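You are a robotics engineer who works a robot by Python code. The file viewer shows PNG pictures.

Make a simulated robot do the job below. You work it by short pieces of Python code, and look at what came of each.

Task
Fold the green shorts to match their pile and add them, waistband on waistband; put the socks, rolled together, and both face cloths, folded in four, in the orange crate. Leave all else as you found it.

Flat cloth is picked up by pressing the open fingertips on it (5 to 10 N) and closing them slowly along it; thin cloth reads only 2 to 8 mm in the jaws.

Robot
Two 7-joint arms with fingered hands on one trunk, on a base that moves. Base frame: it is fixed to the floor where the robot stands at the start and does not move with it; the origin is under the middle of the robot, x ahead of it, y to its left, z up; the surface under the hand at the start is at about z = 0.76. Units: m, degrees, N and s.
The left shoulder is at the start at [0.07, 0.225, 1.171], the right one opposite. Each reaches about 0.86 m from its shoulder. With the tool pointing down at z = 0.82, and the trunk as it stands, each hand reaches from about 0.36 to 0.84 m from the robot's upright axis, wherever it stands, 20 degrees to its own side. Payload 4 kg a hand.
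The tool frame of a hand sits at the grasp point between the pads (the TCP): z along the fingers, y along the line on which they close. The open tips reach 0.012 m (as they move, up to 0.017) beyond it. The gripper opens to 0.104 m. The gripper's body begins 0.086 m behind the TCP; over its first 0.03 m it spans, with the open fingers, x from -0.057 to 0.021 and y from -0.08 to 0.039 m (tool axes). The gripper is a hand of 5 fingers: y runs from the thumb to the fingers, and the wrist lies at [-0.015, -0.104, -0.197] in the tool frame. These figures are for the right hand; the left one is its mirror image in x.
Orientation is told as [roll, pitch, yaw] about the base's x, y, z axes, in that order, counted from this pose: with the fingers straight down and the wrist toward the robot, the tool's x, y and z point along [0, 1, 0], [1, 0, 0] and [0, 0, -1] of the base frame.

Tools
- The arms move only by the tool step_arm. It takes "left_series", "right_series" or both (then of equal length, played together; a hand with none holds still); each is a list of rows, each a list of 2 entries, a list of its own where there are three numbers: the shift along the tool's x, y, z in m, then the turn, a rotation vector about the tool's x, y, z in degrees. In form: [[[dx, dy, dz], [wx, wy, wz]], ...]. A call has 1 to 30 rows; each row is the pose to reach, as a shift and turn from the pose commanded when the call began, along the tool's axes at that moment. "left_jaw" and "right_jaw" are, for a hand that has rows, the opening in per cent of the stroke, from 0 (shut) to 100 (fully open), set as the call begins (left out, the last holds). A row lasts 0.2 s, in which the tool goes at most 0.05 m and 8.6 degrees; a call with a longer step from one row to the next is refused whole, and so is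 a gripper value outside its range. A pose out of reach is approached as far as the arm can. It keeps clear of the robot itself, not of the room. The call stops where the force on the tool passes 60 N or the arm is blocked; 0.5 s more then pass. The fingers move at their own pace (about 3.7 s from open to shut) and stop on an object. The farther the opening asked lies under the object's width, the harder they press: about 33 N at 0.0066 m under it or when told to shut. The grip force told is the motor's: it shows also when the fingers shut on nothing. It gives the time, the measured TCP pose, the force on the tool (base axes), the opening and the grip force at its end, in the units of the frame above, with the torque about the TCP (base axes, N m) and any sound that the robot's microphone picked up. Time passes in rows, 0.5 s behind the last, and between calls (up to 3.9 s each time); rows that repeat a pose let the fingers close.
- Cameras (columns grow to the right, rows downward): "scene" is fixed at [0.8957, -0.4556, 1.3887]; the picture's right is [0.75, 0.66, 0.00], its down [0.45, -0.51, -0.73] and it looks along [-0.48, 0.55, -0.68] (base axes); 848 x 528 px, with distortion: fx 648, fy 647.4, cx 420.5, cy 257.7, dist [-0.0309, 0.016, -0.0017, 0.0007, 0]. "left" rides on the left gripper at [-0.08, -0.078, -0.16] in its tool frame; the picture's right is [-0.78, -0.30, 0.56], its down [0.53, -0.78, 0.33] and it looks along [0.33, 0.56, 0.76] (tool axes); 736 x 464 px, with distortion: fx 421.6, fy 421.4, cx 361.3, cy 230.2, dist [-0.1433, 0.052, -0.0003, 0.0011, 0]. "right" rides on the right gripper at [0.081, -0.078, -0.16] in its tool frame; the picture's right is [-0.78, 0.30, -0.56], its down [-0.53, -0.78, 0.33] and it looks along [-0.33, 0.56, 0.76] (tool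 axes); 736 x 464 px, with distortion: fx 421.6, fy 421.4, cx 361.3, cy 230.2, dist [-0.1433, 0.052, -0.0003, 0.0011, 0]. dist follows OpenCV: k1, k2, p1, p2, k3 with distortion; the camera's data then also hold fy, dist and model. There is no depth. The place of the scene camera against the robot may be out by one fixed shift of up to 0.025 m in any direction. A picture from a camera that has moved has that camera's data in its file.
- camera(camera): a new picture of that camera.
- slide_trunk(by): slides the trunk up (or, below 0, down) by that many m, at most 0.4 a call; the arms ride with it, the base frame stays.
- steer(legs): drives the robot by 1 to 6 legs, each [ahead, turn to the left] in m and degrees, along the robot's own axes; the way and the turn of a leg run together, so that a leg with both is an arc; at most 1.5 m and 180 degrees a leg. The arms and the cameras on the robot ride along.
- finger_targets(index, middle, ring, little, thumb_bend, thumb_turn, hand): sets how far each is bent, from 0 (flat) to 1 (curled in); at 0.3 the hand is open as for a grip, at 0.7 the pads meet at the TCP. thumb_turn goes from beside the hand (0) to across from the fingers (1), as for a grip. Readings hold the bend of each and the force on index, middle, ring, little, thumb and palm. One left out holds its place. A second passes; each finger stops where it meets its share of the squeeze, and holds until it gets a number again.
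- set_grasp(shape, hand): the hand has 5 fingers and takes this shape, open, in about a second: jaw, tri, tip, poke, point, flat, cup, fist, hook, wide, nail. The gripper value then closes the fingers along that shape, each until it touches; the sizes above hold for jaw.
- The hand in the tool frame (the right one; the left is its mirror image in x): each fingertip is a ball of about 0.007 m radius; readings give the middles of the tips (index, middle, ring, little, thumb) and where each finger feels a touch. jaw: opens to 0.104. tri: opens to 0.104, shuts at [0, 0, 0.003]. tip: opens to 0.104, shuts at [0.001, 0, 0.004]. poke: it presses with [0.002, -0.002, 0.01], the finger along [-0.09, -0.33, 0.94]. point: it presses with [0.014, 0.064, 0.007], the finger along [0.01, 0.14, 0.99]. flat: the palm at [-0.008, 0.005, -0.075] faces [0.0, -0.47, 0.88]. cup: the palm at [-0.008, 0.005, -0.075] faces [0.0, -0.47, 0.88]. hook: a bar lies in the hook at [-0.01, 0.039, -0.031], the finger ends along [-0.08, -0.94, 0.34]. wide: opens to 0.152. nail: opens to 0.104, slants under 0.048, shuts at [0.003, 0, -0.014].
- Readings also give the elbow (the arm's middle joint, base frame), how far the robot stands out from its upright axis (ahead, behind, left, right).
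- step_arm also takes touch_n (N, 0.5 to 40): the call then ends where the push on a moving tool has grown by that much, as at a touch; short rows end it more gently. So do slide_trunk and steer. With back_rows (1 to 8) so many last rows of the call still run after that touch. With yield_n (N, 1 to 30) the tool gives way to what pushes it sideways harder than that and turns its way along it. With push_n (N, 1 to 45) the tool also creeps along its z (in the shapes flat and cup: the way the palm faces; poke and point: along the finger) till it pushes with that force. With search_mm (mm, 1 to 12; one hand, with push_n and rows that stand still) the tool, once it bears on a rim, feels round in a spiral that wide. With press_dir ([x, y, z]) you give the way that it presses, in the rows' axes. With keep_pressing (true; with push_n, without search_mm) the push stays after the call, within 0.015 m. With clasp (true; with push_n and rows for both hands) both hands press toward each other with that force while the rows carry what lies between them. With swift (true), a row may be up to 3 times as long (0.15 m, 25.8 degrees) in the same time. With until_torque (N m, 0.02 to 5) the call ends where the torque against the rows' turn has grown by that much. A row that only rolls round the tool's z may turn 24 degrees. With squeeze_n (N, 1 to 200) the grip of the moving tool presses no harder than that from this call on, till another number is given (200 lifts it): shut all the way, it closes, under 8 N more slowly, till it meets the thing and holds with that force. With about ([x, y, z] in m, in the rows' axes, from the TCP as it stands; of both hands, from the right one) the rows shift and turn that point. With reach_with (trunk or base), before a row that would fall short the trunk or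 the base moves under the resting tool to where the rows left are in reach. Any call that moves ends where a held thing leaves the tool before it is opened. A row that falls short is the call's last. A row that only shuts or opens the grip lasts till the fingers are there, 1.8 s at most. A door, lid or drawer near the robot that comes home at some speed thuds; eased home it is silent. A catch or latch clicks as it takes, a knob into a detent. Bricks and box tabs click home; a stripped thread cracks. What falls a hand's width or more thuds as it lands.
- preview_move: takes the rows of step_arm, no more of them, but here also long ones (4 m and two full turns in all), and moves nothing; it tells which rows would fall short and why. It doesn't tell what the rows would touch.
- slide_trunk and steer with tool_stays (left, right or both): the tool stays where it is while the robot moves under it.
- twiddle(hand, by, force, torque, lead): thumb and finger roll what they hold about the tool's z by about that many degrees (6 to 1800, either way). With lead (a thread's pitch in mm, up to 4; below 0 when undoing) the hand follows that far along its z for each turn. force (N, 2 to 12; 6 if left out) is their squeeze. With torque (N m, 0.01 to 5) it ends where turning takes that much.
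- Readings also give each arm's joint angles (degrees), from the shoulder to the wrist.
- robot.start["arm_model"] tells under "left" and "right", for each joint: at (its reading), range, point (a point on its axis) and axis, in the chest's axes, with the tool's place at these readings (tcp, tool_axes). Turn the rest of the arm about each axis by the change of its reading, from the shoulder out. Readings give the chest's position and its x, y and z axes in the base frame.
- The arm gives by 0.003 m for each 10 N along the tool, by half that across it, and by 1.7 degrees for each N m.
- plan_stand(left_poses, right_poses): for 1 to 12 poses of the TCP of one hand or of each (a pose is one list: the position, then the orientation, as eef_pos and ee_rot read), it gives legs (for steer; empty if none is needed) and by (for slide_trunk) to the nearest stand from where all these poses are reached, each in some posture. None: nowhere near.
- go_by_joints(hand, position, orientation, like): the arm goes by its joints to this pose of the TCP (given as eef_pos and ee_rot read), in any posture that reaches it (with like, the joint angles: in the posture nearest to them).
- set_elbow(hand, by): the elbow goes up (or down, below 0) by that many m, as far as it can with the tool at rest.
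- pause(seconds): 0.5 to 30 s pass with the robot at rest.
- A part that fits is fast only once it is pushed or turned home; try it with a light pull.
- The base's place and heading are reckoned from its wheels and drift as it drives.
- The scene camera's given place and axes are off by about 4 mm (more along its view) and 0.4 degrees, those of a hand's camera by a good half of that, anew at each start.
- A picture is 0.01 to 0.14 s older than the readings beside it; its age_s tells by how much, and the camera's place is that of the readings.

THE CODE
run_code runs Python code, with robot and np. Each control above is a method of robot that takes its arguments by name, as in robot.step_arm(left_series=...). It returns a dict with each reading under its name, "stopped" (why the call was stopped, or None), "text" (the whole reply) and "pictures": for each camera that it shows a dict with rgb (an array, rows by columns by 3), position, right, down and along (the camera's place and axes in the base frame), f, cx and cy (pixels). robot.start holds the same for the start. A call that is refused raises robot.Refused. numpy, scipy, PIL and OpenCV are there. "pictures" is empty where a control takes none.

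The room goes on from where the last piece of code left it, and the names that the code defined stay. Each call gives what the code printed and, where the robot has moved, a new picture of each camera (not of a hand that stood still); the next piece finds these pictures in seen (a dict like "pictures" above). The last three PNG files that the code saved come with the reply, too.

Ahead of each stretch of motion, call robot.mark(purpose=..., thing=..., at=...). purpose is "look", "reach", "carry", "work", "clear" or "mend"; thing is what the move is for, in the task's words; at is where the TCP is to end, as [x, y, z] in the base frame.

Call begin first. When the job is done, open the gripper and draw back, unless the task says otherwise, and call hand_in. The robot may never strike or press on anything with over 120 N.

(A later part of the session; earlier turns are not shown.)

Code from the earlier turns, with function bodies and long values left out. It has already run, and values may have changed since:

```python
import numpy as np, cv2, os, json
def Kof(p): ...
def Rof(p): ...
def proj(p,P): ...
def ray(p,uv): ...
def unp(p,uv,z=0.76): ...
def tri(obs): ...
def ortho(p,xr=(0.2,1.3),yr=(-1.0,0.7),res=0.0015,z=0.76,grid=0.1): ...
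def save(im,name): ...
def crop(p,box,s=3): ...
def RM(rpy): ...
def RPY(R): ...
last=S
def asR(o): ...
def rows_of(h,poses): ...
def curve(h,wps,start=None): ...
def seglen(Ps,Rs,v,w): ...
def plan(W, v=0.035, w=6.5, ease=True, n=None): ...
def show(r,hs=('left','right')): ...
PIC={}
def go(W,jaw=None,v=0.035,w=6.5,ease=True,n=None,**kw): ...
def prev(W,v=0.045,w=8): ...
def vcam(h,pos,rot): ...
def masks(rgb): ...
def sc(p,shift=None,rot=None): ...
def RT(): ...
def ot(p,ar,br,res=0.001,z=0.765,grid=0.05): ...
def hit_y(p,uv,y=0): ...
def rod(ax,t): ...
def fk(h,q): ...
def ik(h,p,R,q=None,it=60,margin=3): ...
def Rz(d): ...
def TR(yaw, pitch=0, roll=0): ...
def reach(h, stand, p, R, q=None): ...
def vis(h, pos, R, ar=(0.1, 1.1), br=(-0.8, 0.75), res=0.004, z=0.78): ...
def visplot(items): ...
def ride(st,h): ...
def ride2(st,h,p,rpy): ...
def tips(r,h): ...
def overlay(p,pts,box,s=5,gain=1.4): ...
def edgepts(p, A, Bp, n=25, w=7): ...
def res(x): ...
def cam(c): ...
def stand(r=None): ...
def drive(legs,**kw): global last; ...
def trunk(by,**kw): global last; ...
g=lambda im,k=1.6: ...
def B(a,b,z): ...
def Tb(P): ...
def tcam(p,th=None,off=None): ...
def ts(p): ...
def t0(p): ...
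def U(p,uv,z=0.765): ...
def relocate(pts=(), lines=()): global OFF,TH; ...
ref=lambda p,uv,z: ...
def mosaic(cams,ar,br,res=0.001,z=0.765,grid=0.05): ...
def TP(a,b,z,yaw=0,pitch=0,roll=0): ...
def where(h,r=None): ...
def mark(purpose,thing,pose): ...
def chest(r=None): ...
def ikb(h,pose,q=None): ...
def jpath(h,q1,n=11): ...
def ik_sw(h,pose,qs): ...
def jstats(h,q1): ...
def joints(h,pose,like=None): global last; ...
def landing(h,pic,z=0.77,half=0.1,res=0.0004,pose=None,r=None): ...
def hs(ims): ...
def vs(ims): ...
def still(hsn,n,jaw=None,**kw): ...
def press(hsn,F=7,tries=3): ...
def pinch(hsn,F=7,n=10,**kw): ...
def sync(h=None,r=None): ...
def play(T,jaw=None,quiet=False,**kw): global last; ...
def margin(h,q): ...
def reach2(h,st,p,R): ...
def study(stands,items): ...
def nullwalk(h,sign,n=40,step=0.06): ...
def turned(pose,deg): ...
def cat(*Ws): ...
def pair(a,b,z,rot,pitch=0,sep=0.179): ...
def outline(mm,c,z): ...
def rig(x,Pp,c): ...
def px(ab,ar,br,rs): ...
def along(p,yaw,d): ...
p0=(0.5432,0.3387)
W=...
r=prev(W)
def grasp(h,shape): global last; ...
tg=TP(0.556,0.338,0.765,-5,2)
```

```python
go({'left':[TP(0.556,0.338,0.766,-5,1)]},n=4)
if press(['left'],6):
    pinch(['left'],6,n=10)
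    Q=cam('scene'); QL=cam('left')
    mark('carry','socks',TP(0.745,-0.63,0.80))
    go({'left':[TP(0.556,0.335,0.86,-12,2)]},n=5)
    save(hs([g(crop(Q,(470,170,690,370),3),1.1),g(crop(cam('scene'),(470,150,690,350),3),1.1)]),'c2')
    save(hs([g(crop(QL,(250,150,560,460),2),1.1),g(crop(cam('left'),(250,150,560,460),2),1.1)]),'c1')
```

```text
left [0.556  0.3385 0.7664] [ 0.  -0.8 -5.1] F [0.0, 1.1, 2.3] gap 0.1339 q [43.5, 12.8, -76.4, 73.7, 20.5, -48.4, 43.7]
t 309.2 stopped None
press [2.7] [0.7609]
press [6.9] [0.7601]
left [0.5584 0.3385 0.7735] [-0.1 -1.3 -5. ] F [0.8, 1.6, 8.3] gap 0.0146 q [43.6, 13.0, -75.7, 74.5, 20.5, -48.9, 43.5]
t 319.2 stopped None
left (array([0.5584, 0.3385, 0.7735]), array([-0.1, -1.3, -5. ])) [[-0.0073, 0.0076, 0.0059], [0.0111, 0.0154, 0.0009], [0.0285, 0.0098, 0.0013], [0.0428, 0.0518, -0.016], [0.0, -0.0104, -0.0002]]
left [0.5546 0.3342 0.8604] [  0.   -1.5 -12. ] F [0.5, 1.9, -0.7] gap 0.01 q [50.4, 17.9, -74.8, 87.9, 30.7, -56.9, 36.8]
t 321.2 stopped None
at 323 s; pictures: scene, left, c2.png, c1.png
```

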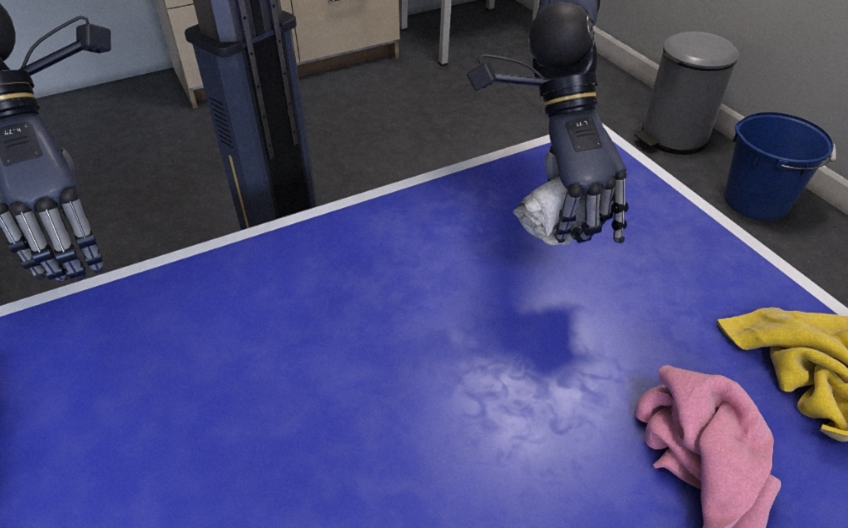

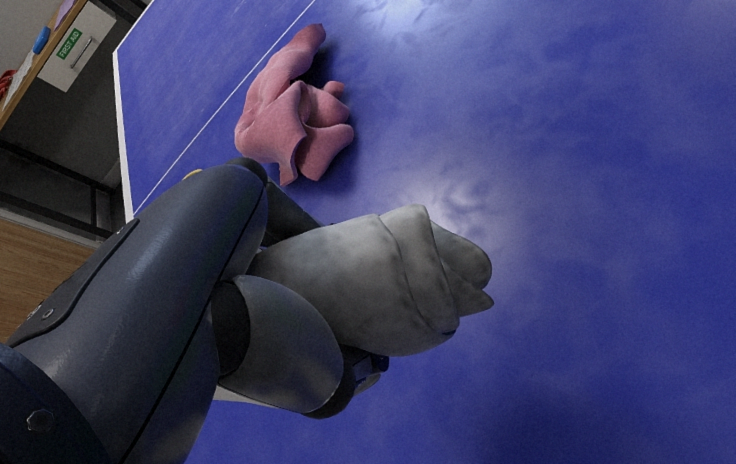

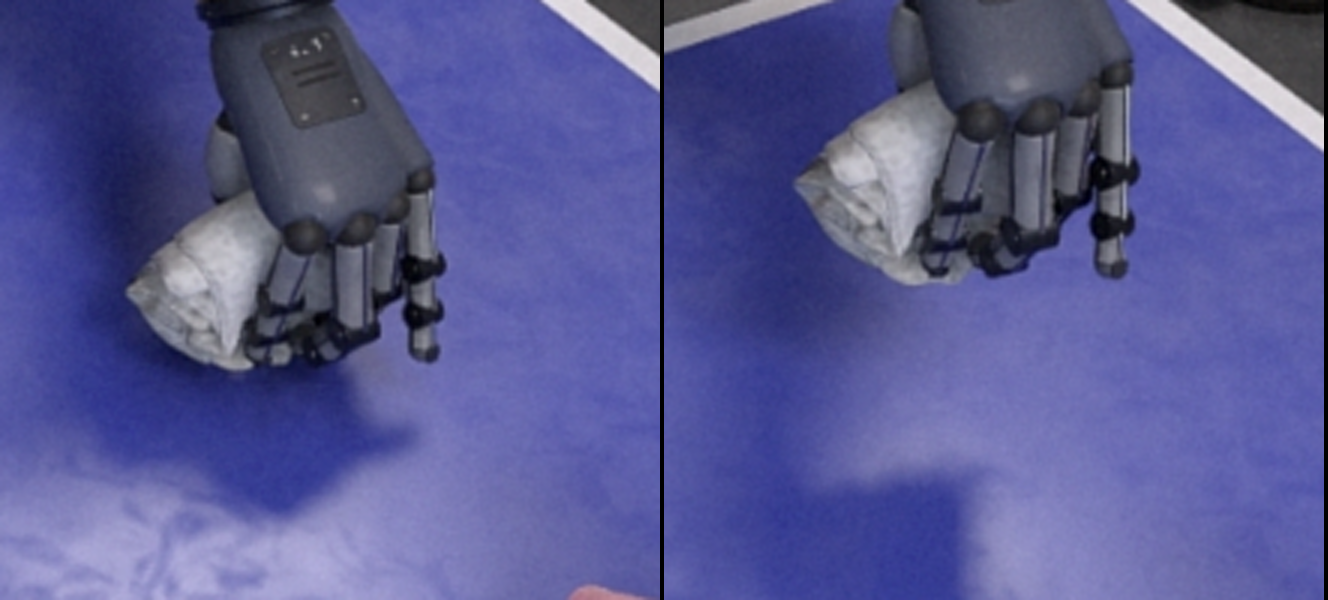

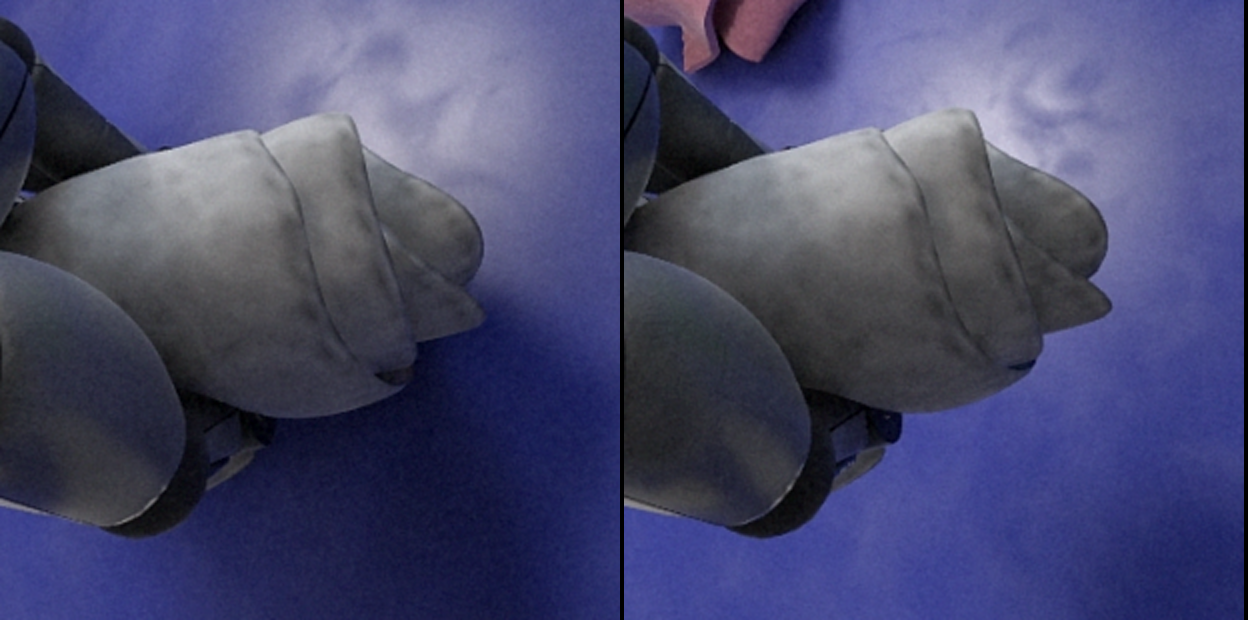

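```python
go({'left':[TP(0.57,0.32,0.94,-25,2)]},n=4)
print(Tb(last['right_elbow']))
drive([[0,-48]]); print(where('left'))
drive([[0,-50]],tool_stays='left'); print(where('left'),last['left_joint angles'])
drive([[0.32,0]]); print(where('left'),last['left_joint angles'],where('right'))
```

```text
left [0.5704 0.3202 0.94  ] [  0.1  -1.9 -24.9] F [0.8, 1.6, -0.9] gap 0.01 q [59.4, 17.6, -72.8, 89.3, 47.7, -59.0, 20.8]
t 327.3 stopped None
[ 0.1479 -0.3366  1.361 ]
stand (np.float64(0.0352), np.float64(0.1605), np.float64(-24.28), 0.1) dt 11.0 stopped None
(array([ 0.5166, -0.1238,  0.9394]), array([  0.1,  -1.9, -72.4]))
stand (np.float64(0.0356), np.float64(0.1557), np.float64(-73.48), 0.1) dt 8.3 stopped None
(array([ 0.5192, -0.1187,  0.9389]), array([  0.2,  -2. , -71.6])) [30.5, 95.3, -63.9, 129.1, 28.8, -38.7, 70.2]
stand (np.float64(0.1215), np.float64(-0.1445), np.float64(-74.18), 0.1) dt 11.4 stopped None
(array([ 0.6055, -0.4282,  0.9388]), array([  0.2,  -2. , -72.1])) [30.5, 95.3, -63.9, 129.1, 28.9, -38.7, 70.2] (array([-0.2622, -0.472 ,  0.9281]), array([  0.4,   0. , -94. ]))
at 358 s; pictures: scene, right, left
```

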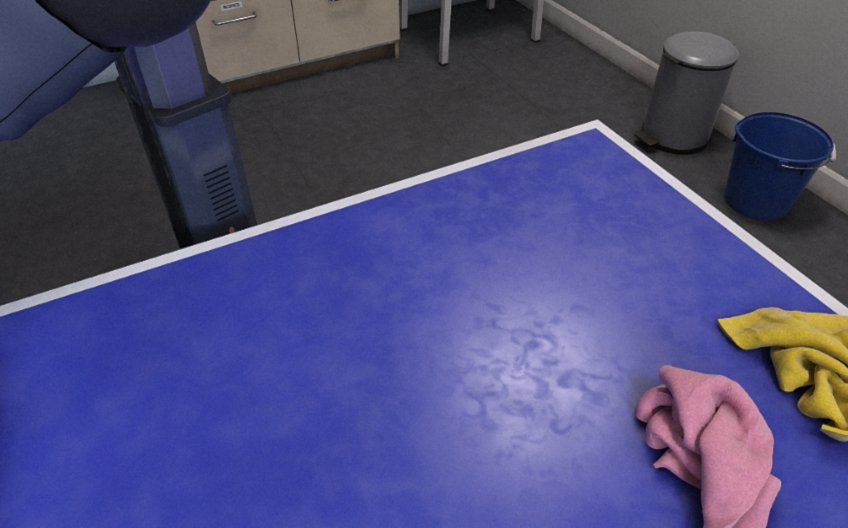

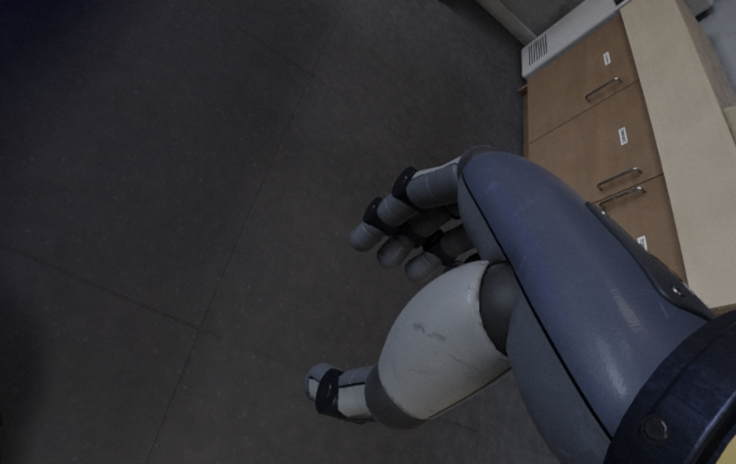

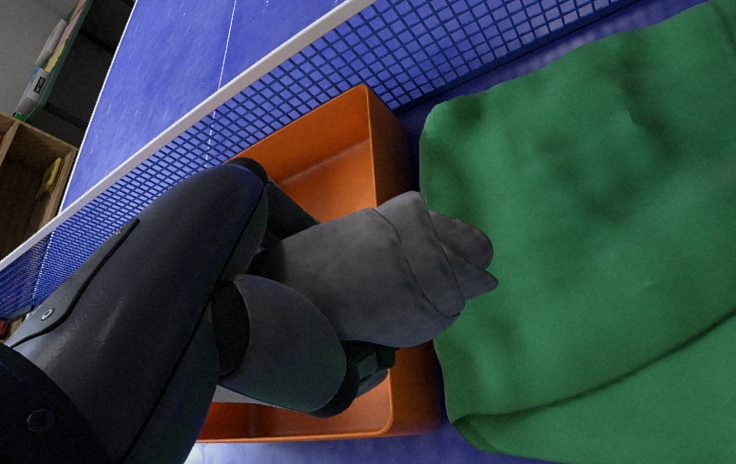

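```python
P17=dict(seen)
print(U(P17['left'],[(364,85),(389,435),(200,441),(235,157)],0.837))
relocate([(P17['left'],(364,85),0.837,(0.635,-0.706)),(P17['left'],(389,435),0.837,(0.637,-0.394))])
save(g(ot(P17['left'],(0.45,0.9),(-0.8,-0.3),0.0006,0.837),1.4),'o1')
print(where('left'),stand())
W={'left':[TP(0.70,-0.56,0.925,-84,6),TP(0.742,-0.622,0.88,-90,10),TP(0.742,-0.625,0.80,-90,10)]}
r=prev(W); print(ikb('left',W['left'][-1]))
```

```text
[[ 0.6691 -0.6917  0.837 ]
 [ 0.6594 -0.3723  0.837 ]
 [ 0.8642 -0.3679  0.837 ]
 [ 0.8631 -0.6888  0.837 ]]
TH -19.51 OFF [-0.014  -0.0064  0.    ] res mm [ 0.5 -3.8 -0.4  3.7]
(array([ 0.5808, -0.4444,  0.9388]), array([  0.2,  -2. , -74. ])) (np.float64(0.1065), np.float64(-0.1447), np.float64(-76.09), 0.1)
every row is in reach
left fingertips at the last pose, as now bent (base frame): [[0.496, -0.841, 0.796], [0.512, -0.849, 0.801], [0.531, -0.847, 0.8], [0.53, -0.895, 0.825], [0.507, -0.823, 0.797]]
(array([ 39.1,  51.7, -53.4,  46.6, 114.3, -27.8, -56. ]), np.float64(0.0), array([ 0.621, -0.243,  1.109]))
at 364 s; pictures: scene, o1.png
```

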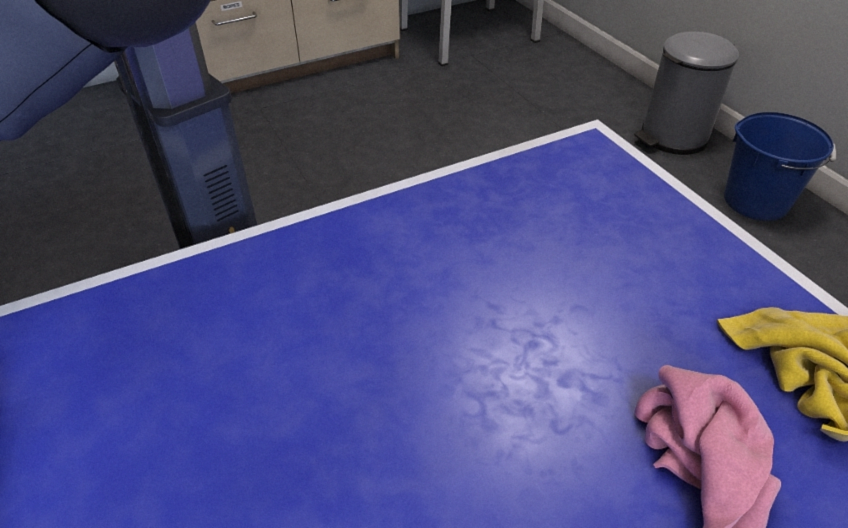

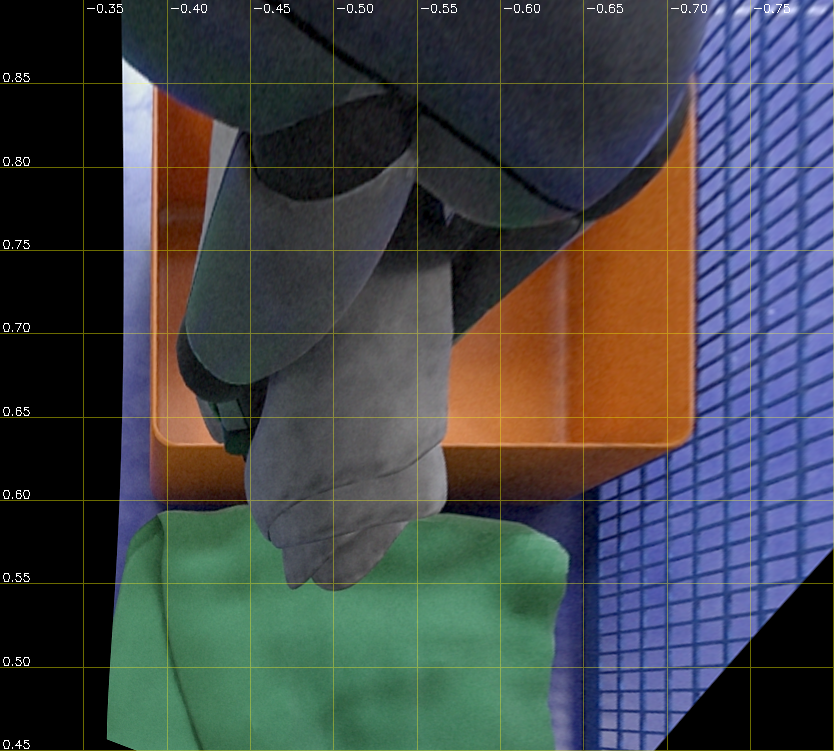

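```python
W={'left':[TP(0.70,-0.56,0.925,-84,6),TP(0.742,-0.625,0.88,-90,9),TP(0.742,-0.630,0.80,-90,9)]}
mark('carry','socks',TP(0.742,-0.63,0.782))
go(W,v=0.03)
go({'left':[TP(0.742,-0.630,0.780,-90,8)]},n=3,ease=False,touch_n=6)
```

```text
left [ 0.7413 -0.6295  0.7996] [ -0.2  -9.1 -90.1] F [1.9, -0.4, -1.0] gap 0.0097 q [38.6, 49.5, -48.0, 44.8, 107.3, -30.9, -53.6]
t 368.0 stopped None
left [ 0.7418 -0.6299  0.7803] [  0.2  -8.2 -89.9] F [3.8, -0.7, 0.0] gap 0.0097 q [39.1, 46.1, -46.8, 39.3, 107.7, -31.5, -57.7]
t 369.5 stopped None
at 370 s; pictures: scene, left
```

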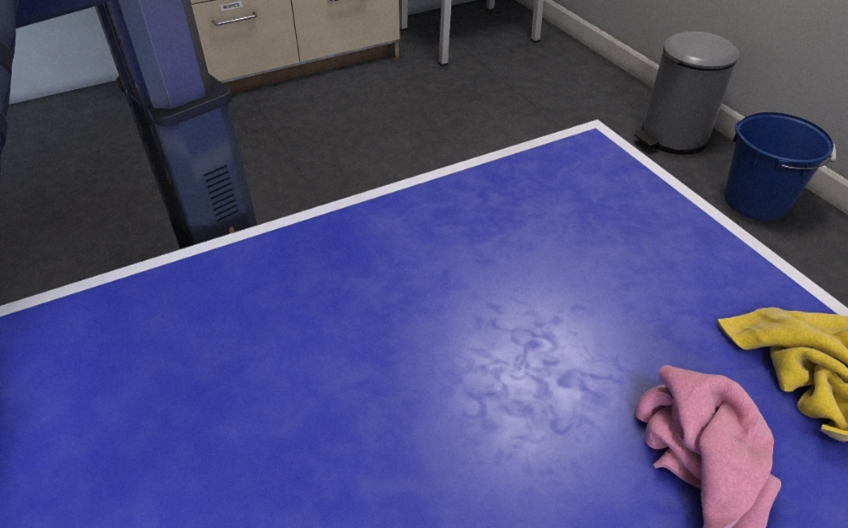

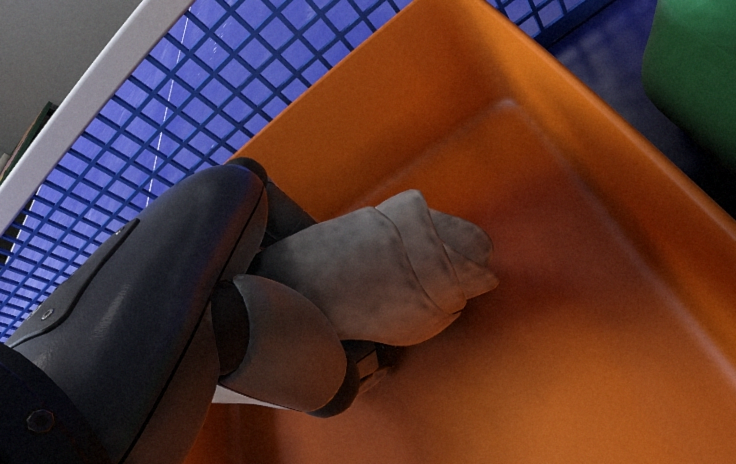

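```python
print(U(seen['left'],[(508,101),(735,375)],0.765))
mark('clear','socks',TP(0.72,-0.52,0.95))
play(plan({'left':[TP(0.742,-0.626,0.780,-90,8)]},n=11,ease=False),jaw={'left':60})
print(last['left_fingertips'])
Q=cam('left')
go({'left':[TP(0.742,-0.624,0.86,-90,8),TP(0.76,-0.55,0.93,-85,4)]},v=0.025)
save(g(Q['rgb'],1.5),'c1')
```

```text
[[ 0.6376 -0.7053  0.765 ]
 [ 0.6363 -0.55    0.765 ]]
left [ 0.7425 -0.6268  0.7809] [ -0.2  -7.9 -89.9] F [1.7, 0.2, -0.2] gap 0.0173 q [38.9, 46.5, -46.7, 39.5, 107.9, -32.0, -57.5]
t 374.2 stopped None
[[-0.0057, 0.0136, 0.0035], [0.0105, 0.0142, 0.0038], [0.027, 0.008, 0.0014], [0.0436, 0.0086, -0.0118], [-0.0005, -0.0198, 0.0028]]
left [ 0.7599 -0.5497  0.93  ] [  0.1  -4.  -85.4] F [1.5, 0.5, -1.2] gap 0.0167 q [38.2, 76.5, -52.7, 78.0, 94.2, -34.7, -18.0]
t 376.7 stopped None
at 377 s; pictures: scene, left, c1.png
```

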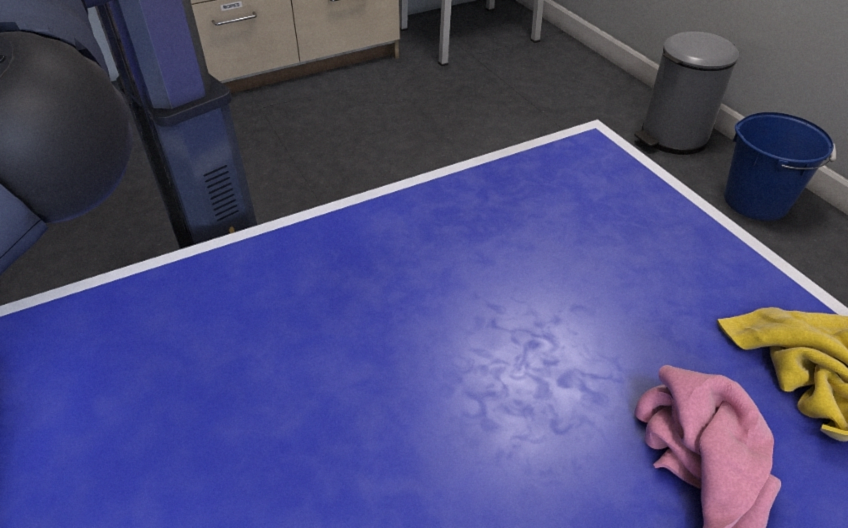

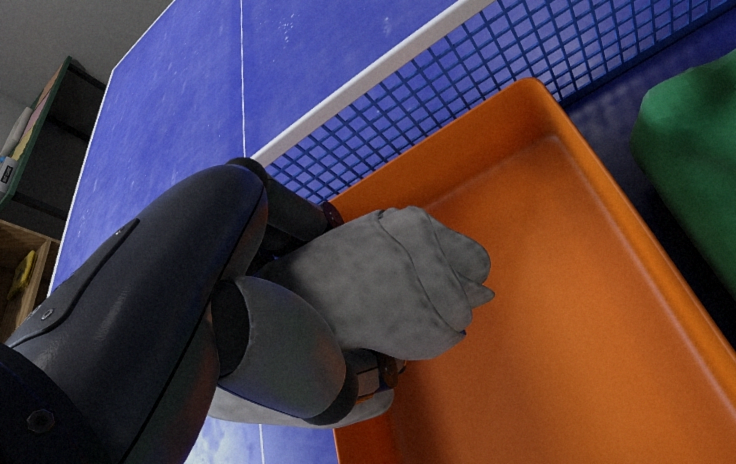

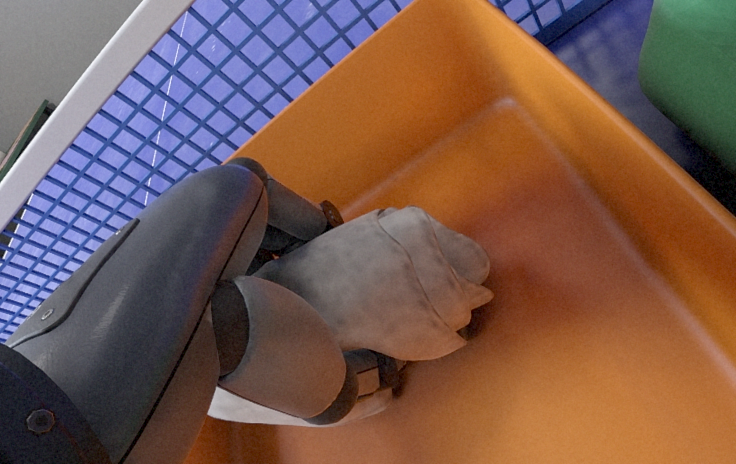

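```python
print(last['text'])
```

```text
time_s: 376.7
left_eef_pos: [0.5481, -0.7705, 0.93]
left_ee_rot: [0.1, -4.0, -104.9]
left_ft_force: [1.5, 0.5, -1.2]
left_wrist_torque: [0.0, 0.28, -0.29]
left_finger_gap: 0.0167
left_finger_force: 0.7
left_shape: wide
left_bend: [0.65, 0.65, 0.69, 0.7, 0.6, 1.0]
left_finger forces: [0.0, 0.1, 0.0, 0.1, 0.0, 0.0]
left_fingertips: [[-0.0064, 0.013, 0.0032], [0.0112, 0.0131, 0.004], [0.027, 0.008, 0.0014], [0.0436, 0.0086, -0.0118], [0.0005, -0.0208, 0.0024]]
left_joint angles: [38.2, 76.5, -52.7, 78.0, 94.2, -34.7, -18.0]
left_elbow: [0.5951, -0.362, 1.205]
right_eef_pos: [-0.4091, -0.3347, 0.9283]
right_ee_rot: [0.4, 0.0, -115.4]
right_ft_force: [-2.0, -1.1, 1.3]
right_wrist_torque: [0.21, -0.23, 0.09]
right_finger_gap: 0.0567
right_finger_force: 0.1
right_shape: jaw
right_bend: [0.48, 0.48, 0.48, 0.48, 0.5, 1.0]
right_finger forces: [0.0, 0.1, 0.0, 0.1, 0.0, 0.0]
right_fingertips: [[0.006, 0.0359, 0.004], [-0.0104, 0.0361, 0.0041], [-0.0282, 0.0356, 0.0009], [-0.0426, 0.0376, -0.0119], [0.0004, -0.0368, 0.0035]]
right_joint angles: [57.5, 126.8, -115.8, 139.2, -4.8, -26.5, 95.5]
right_elbow: [-0.42, -0.035, 1.361]
left joints allow a turn about the tool's z of: [70.0, 0.0]
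trunk travel left (down, up): [-0.765, 0.175]
robot x, y, heading: [0.0676, -0.1704, -95.6]
stands out: [0.6, 0.27, 0.62, 0.57]
chest position: [0.0691, -0.1726, 1.2697]
chest axes: [[-0.0975, -0.9952, 0.0], [0.9952, -0.0975, -0.0001], [0.0001, 0.0, 1.0]]
at 377 s; pictures: none, as the robot has not moved
```

```python
print(where('left'), where('right'), stand())
ps=cam('scene'); pl=cam('left')
save(ps['rgb'],'s.png'); save(pl['rgb'],'l.png')
```

```text
(array([ 0.7599, -0.5497,  0.93  ]), array([  0.1,  -4. , -85.4])) (array([-0.2879, -0.4585,  0.9283]), array([  0.4,   0. , -95.9])) (np.float64(0.1066), np.float64(-0.1445), np.float64(-76.09), 0.099)
at 377 s; pictures: s.png.png, l.png.png
```

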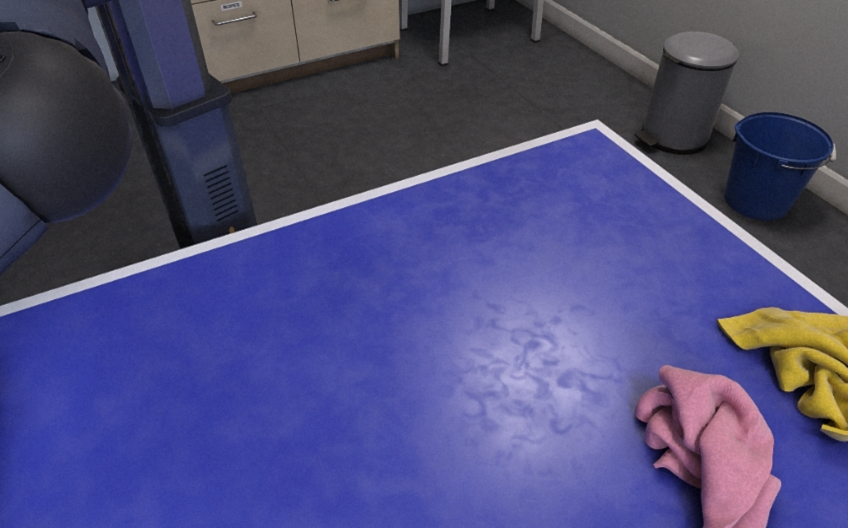

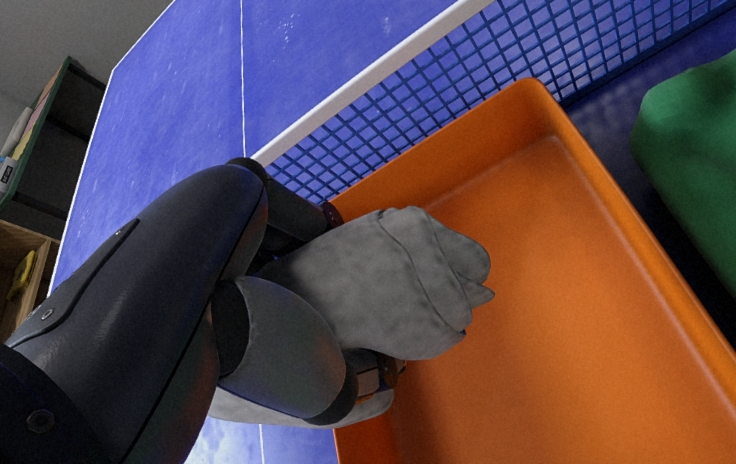

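```python
P=TP(0.742,-0.626,0.781,-90,8)
mark('mend','socks, rolled together, into the orange crate',P)
r=go({'left':[TP(0.744,-0.618,0.875,-89,7),P]},v=0.025)
r=still(['left'],10,jaw={'left':62})
print(r['left_finger_gap'],r['left_fingertips'],r['left_finger forces'],r['left_bend'])
```

```text
left [ 0.7423 -0.626   0.7806] [  0.1  -8.  -89.8] F [1.3, 0.1, 3.1] gap 0.0165 q [37.9, 46.5, -45.0, 40.3, 105.8, -31.8, -56.6]
t 379.1 stopped None
left [ 0.7423 -0.6261  0.7807] [  0.2  -7.9 -89.8] F [1.4, -0.1, 0.1] gap 0.0175 q [38.0, 46.5, -45.1, 40.5, 105.6, -31.7, -56.3]
t 382.1 stopped None
0.0175 [[-0.0064, 0.0145, 0.0039], [0.0104, 0.012, 0.0043], [0.0282, 0.0076, 0.0001], [0.0432, 0.0106, -0.0125], [-0.0012, -0.0207, 0.0029]] [0.0, 0.0, 0.1, 0.0, 0.0, 0.0] [0.64, 0.66, 0.7, 0.69, 0.61, 1.0]
at 382 s; pictures: scene, left
```

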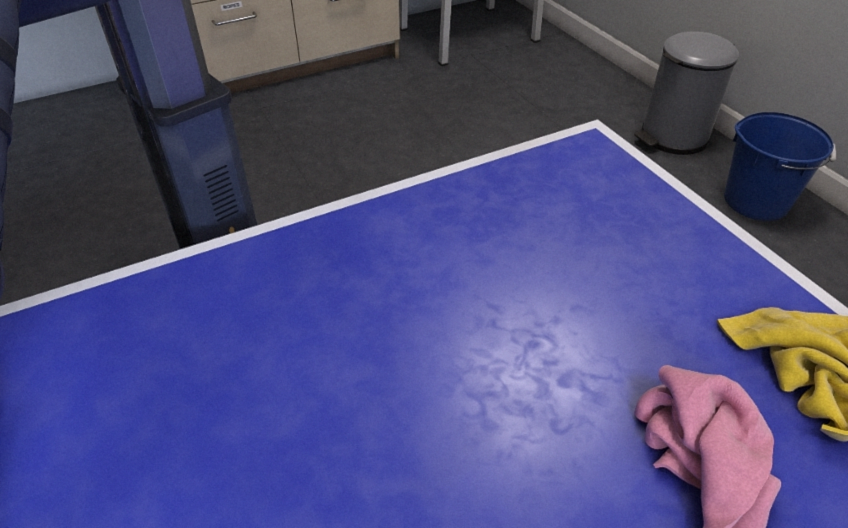

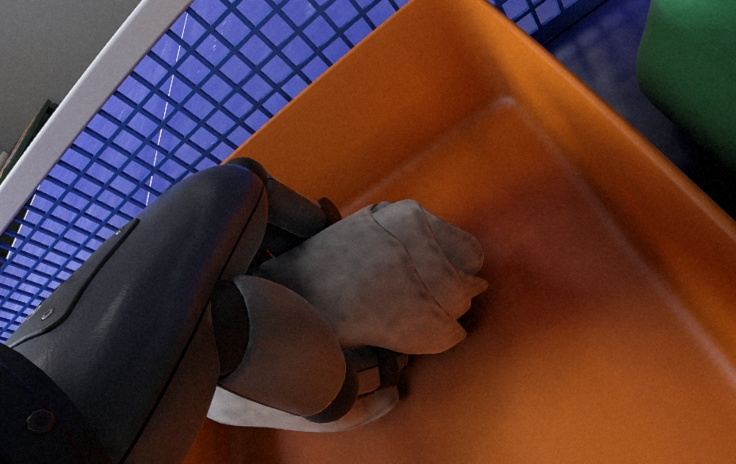

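```python
mark('clear','socks, rolled together',TP(0.742,-0.626,0.781,-90,8))
r=robot.finger_targets(index=0.40,middle=0.40,ring=0.40,little=0.40,thumb_bend=0.33,hand='left'); last=r
print(r['left_finger_gap'],r['left_fingertips'],r['left_finger forces'],r['left_bend'],r['left_ft_force'],r['stopped'])
```

```text
0.0888 [[-0.0066, 0.045, 0.0042], [0.0112, 0.0458, 0.0038], [0.0281, 0.0468, 0.0012], [0.0419, 0.044, -0.012], [0.0075, -0.0581, 0.0009]] [0.0, 0.0, 0.0, 0.1, 0.5, 0.0] [0.4, 0.4, 0.4, 0.44, 0.35, 1.0] [2.5, 0.2, 0.0] None
at 384 s; pictures: scene, left
```

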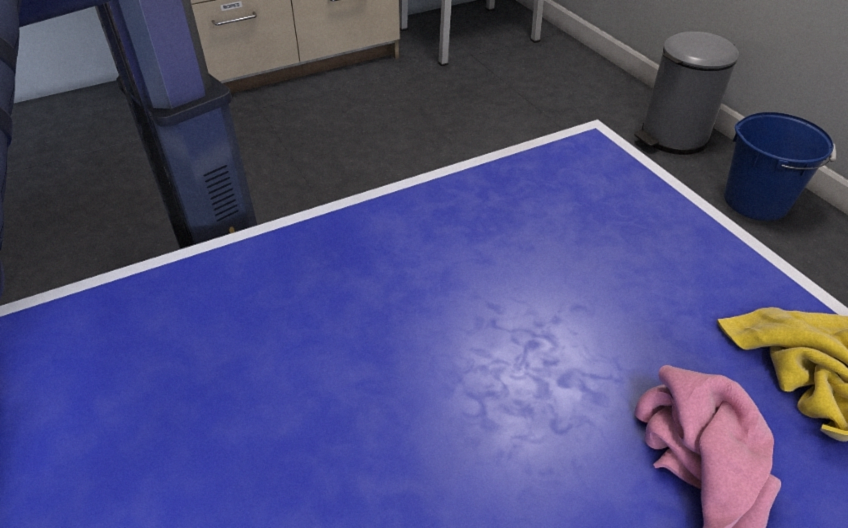

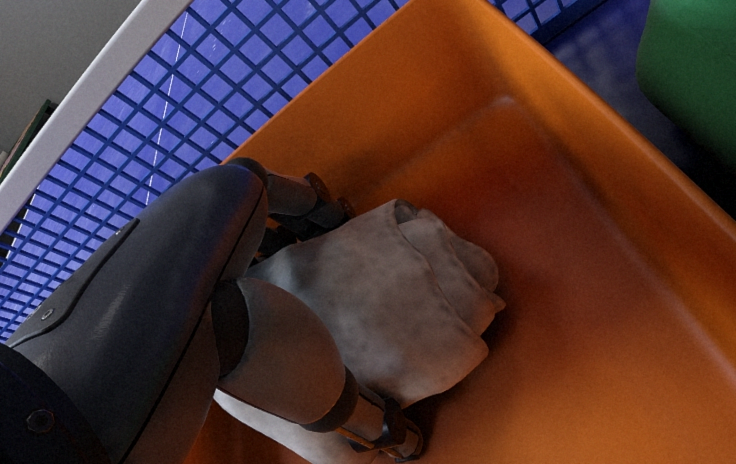

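```python
P=TP(0.742,-0.618,0.850,-90,8)
mark('clear','socks, rolled together',P)
r=go({'left':[P]},v=0.015)
print(r['left_finger_gap'],r['left_finger forces'])
```

```text
left [ 0.7418 -0.6189  0.8376] [  0.2  -7.9 -89.8] F [2.0, -0.7, -2.2] gap 0.0859 q [39.0, 56.7, -51.2, 56.0, 100.8, -30.8, -40.3]
t 385.9 stopped stopped in row 6 (left hand): the held thing left the tool; the commanded pose is now the measured one
0.0859 [0.1, 0.0, 0.0, 0.0, 0.0, 0.0]
at 386 s; pictures: scene, left
```

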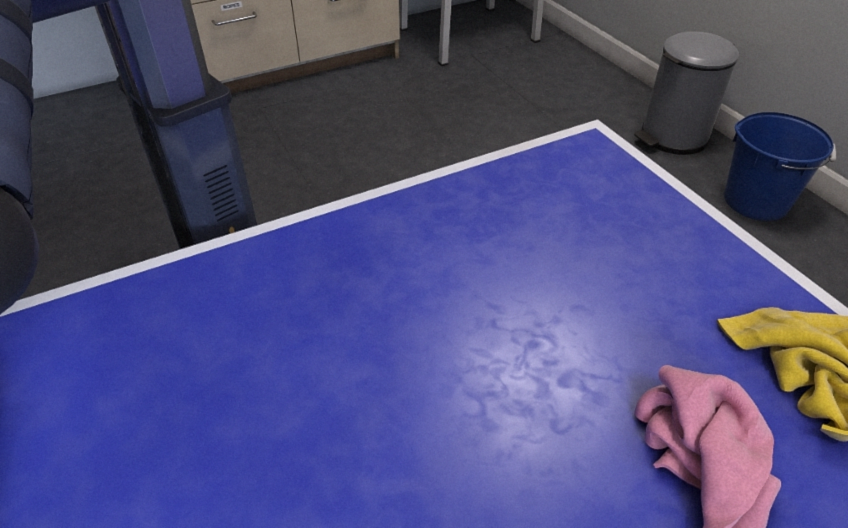

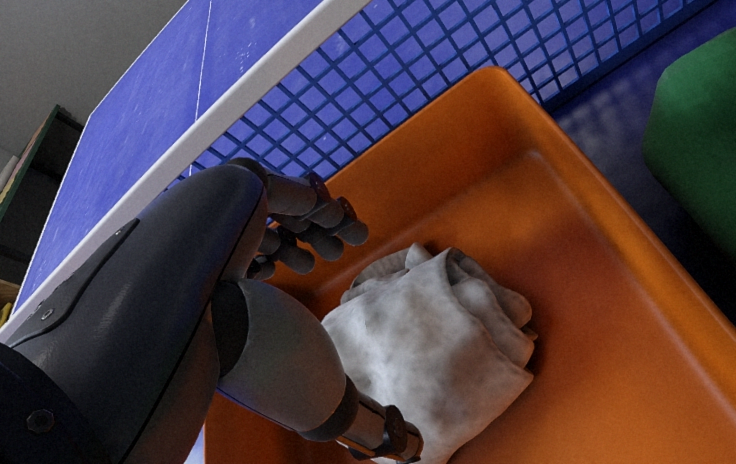

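```python
P=TP(0.72,-0.50,0.95,-80,2)
print('fall short' in prev({'left':[TP(0.74,-0.59,0.90,-88,6),P]})['text'] if False else '')
mark('clear','socks, rolled together',P)
r=go({'left':[TP(0.74,-0.595,0.895,-88,6),P]},v=0.03)
pl=cam('left')
save(crop(pl,(250,100,600,400),3),'l')
```

```text
left [ 0.7194 -0.5003  0.9498] [  0.1  -2.2 -80. ] F [1.4, -0.8, -0.5] gap 0.0861 q [34.8, 88.9, -56.6, 97.3, 79.5, -29.6, 9.5]
t 388.5 stopped None
at 388 s; pictures: scene, left, l.png
```

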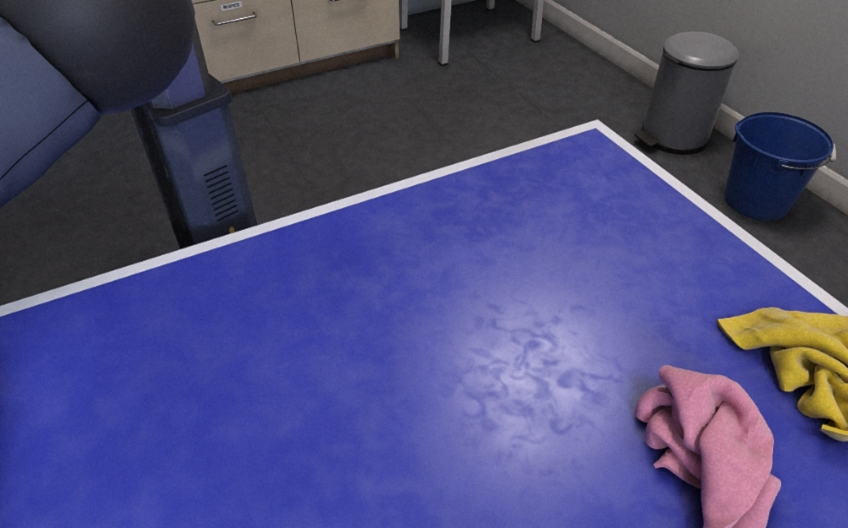

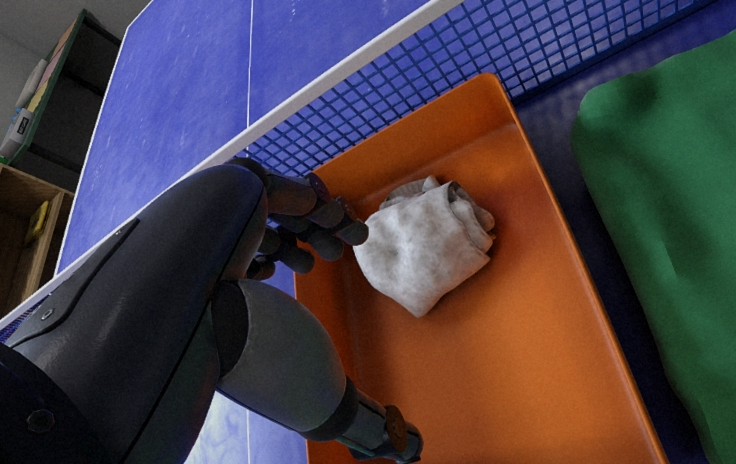

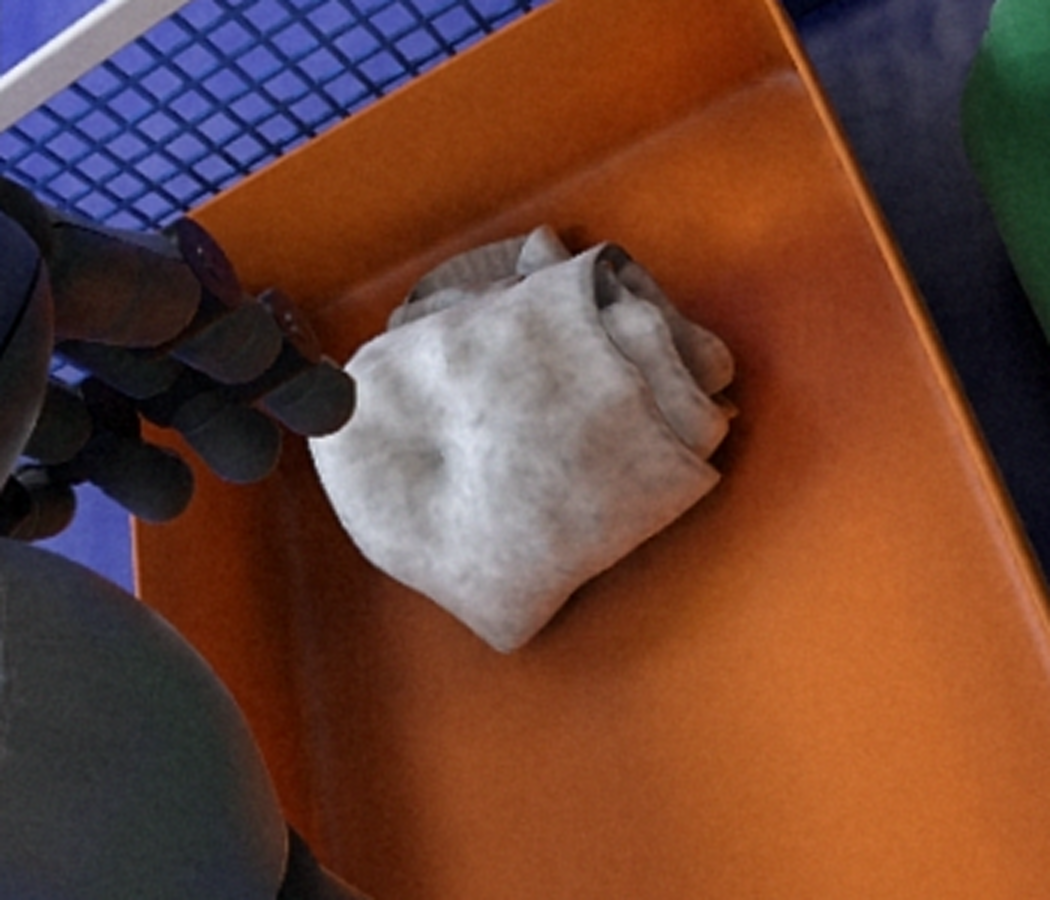

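```python
im=ot(pl,(0.6,0.9),(-0.75,-0.35),0.0005,0.785)
save(im,'l')
ps=cam('scene')
im=ortho(ts(ps),(0.55,1.05),(0.1,0.75),0.0007,0.77,0.05); save(im,'s')
```

```text
at 388 s; pictures: l.png, s.png
```

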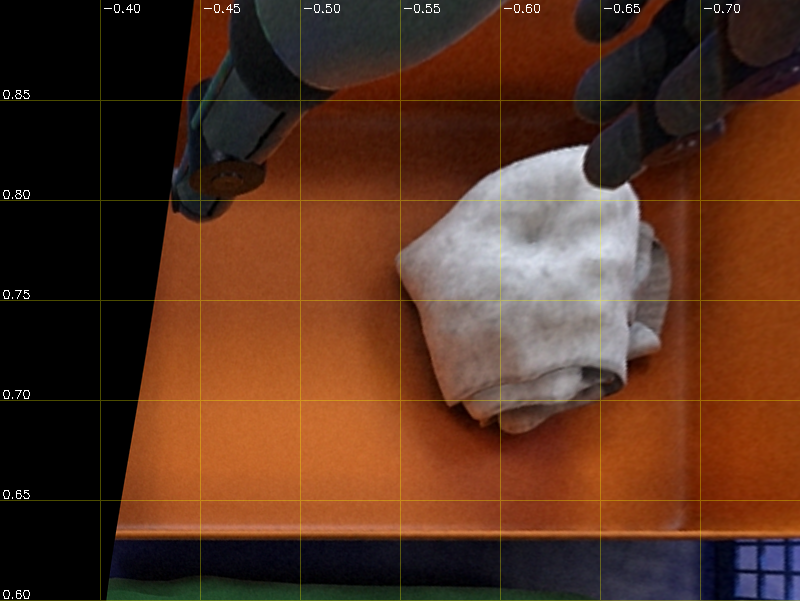

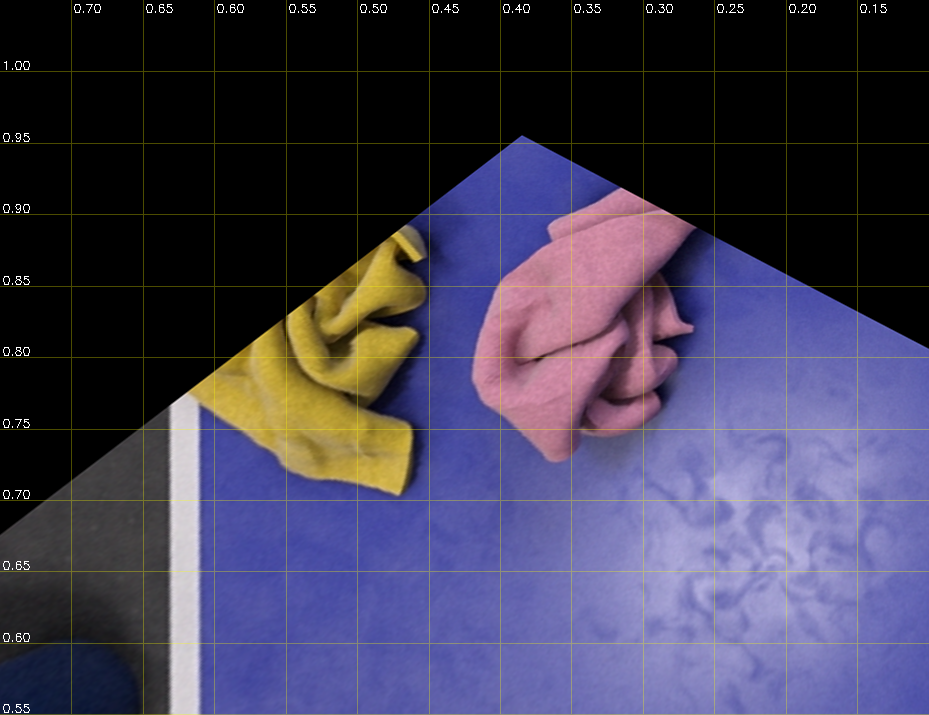

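```python
ims=[cam('scene')['rgb'].astype(np.float32) for i in range(4)]
avg=dict(ps,rgb=np.clip(np.mean(ims,0),0,255).astype(np.uint8))
save(crop(avg,(620,290,848,528),4),'s')
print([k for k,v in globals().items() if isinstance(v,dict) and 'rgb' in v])
```

```text
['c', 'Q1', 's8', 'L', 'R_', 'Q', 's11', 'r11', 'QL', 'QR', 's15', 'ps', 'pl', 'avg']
at 388 s; pictures: s.png
```

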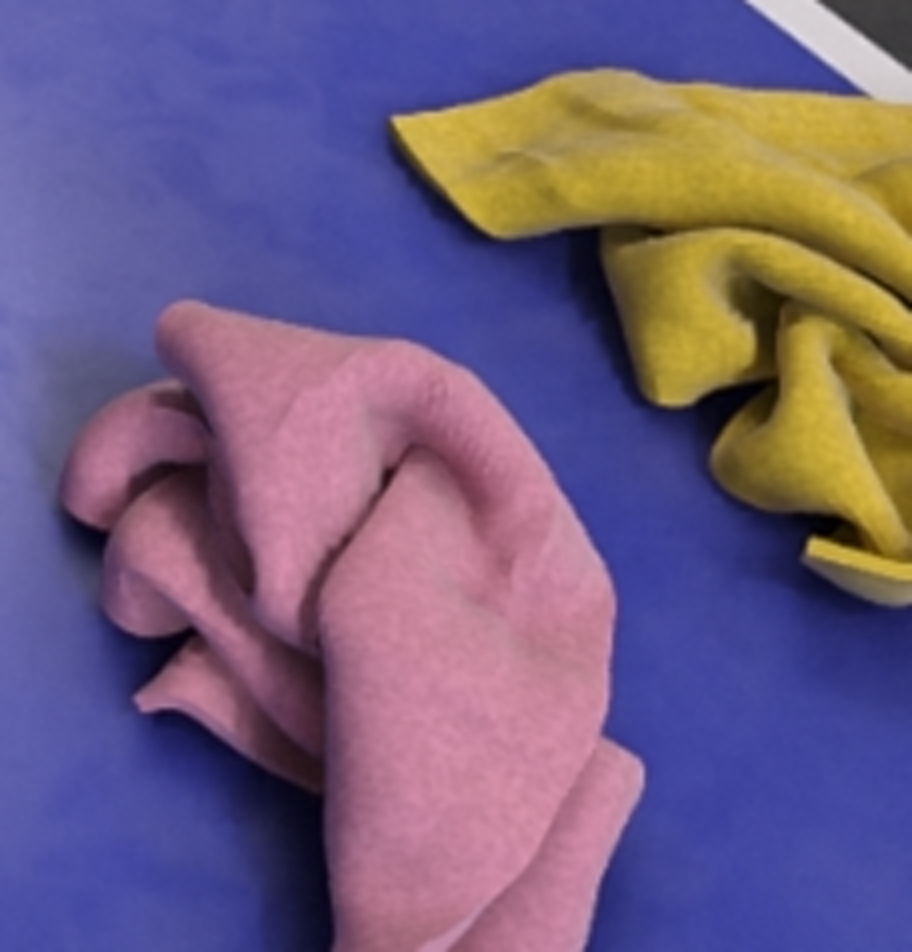

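```python
mark('reach','pink face cloth',TP(0.55,0.58,0.95))
grasp('left','jaw')
r=drive([[-0.20,0],[0.015,80]])
print(where('left'),where('right'))
pl=cam('left'); pr=cam('right'); ps=cam('scene')
```

```text
jaw 0.1029 [[-0.0059, 0.0569, 0.0026], [0.0106, 0.0594, 0.004], [0.0284, 0.0586, 0.0007], [0.0429, 0.0536, -0.0173], [0.0, -0.0595, 0.002]]
stand (np.float64(0.0706), np.float64(0.0424), np.float64(2.61), 0.1) dt 5.2 stopped None
(array([0.5384, 0.5747, 0.9499]), array([ 0.1, -2.2, -1.4])) (array([ 0.2995, -0.4052,  0.9279]), array([  0.5,  -0. , -17.2]))
at 395 s; pictures: scene, right, left
```

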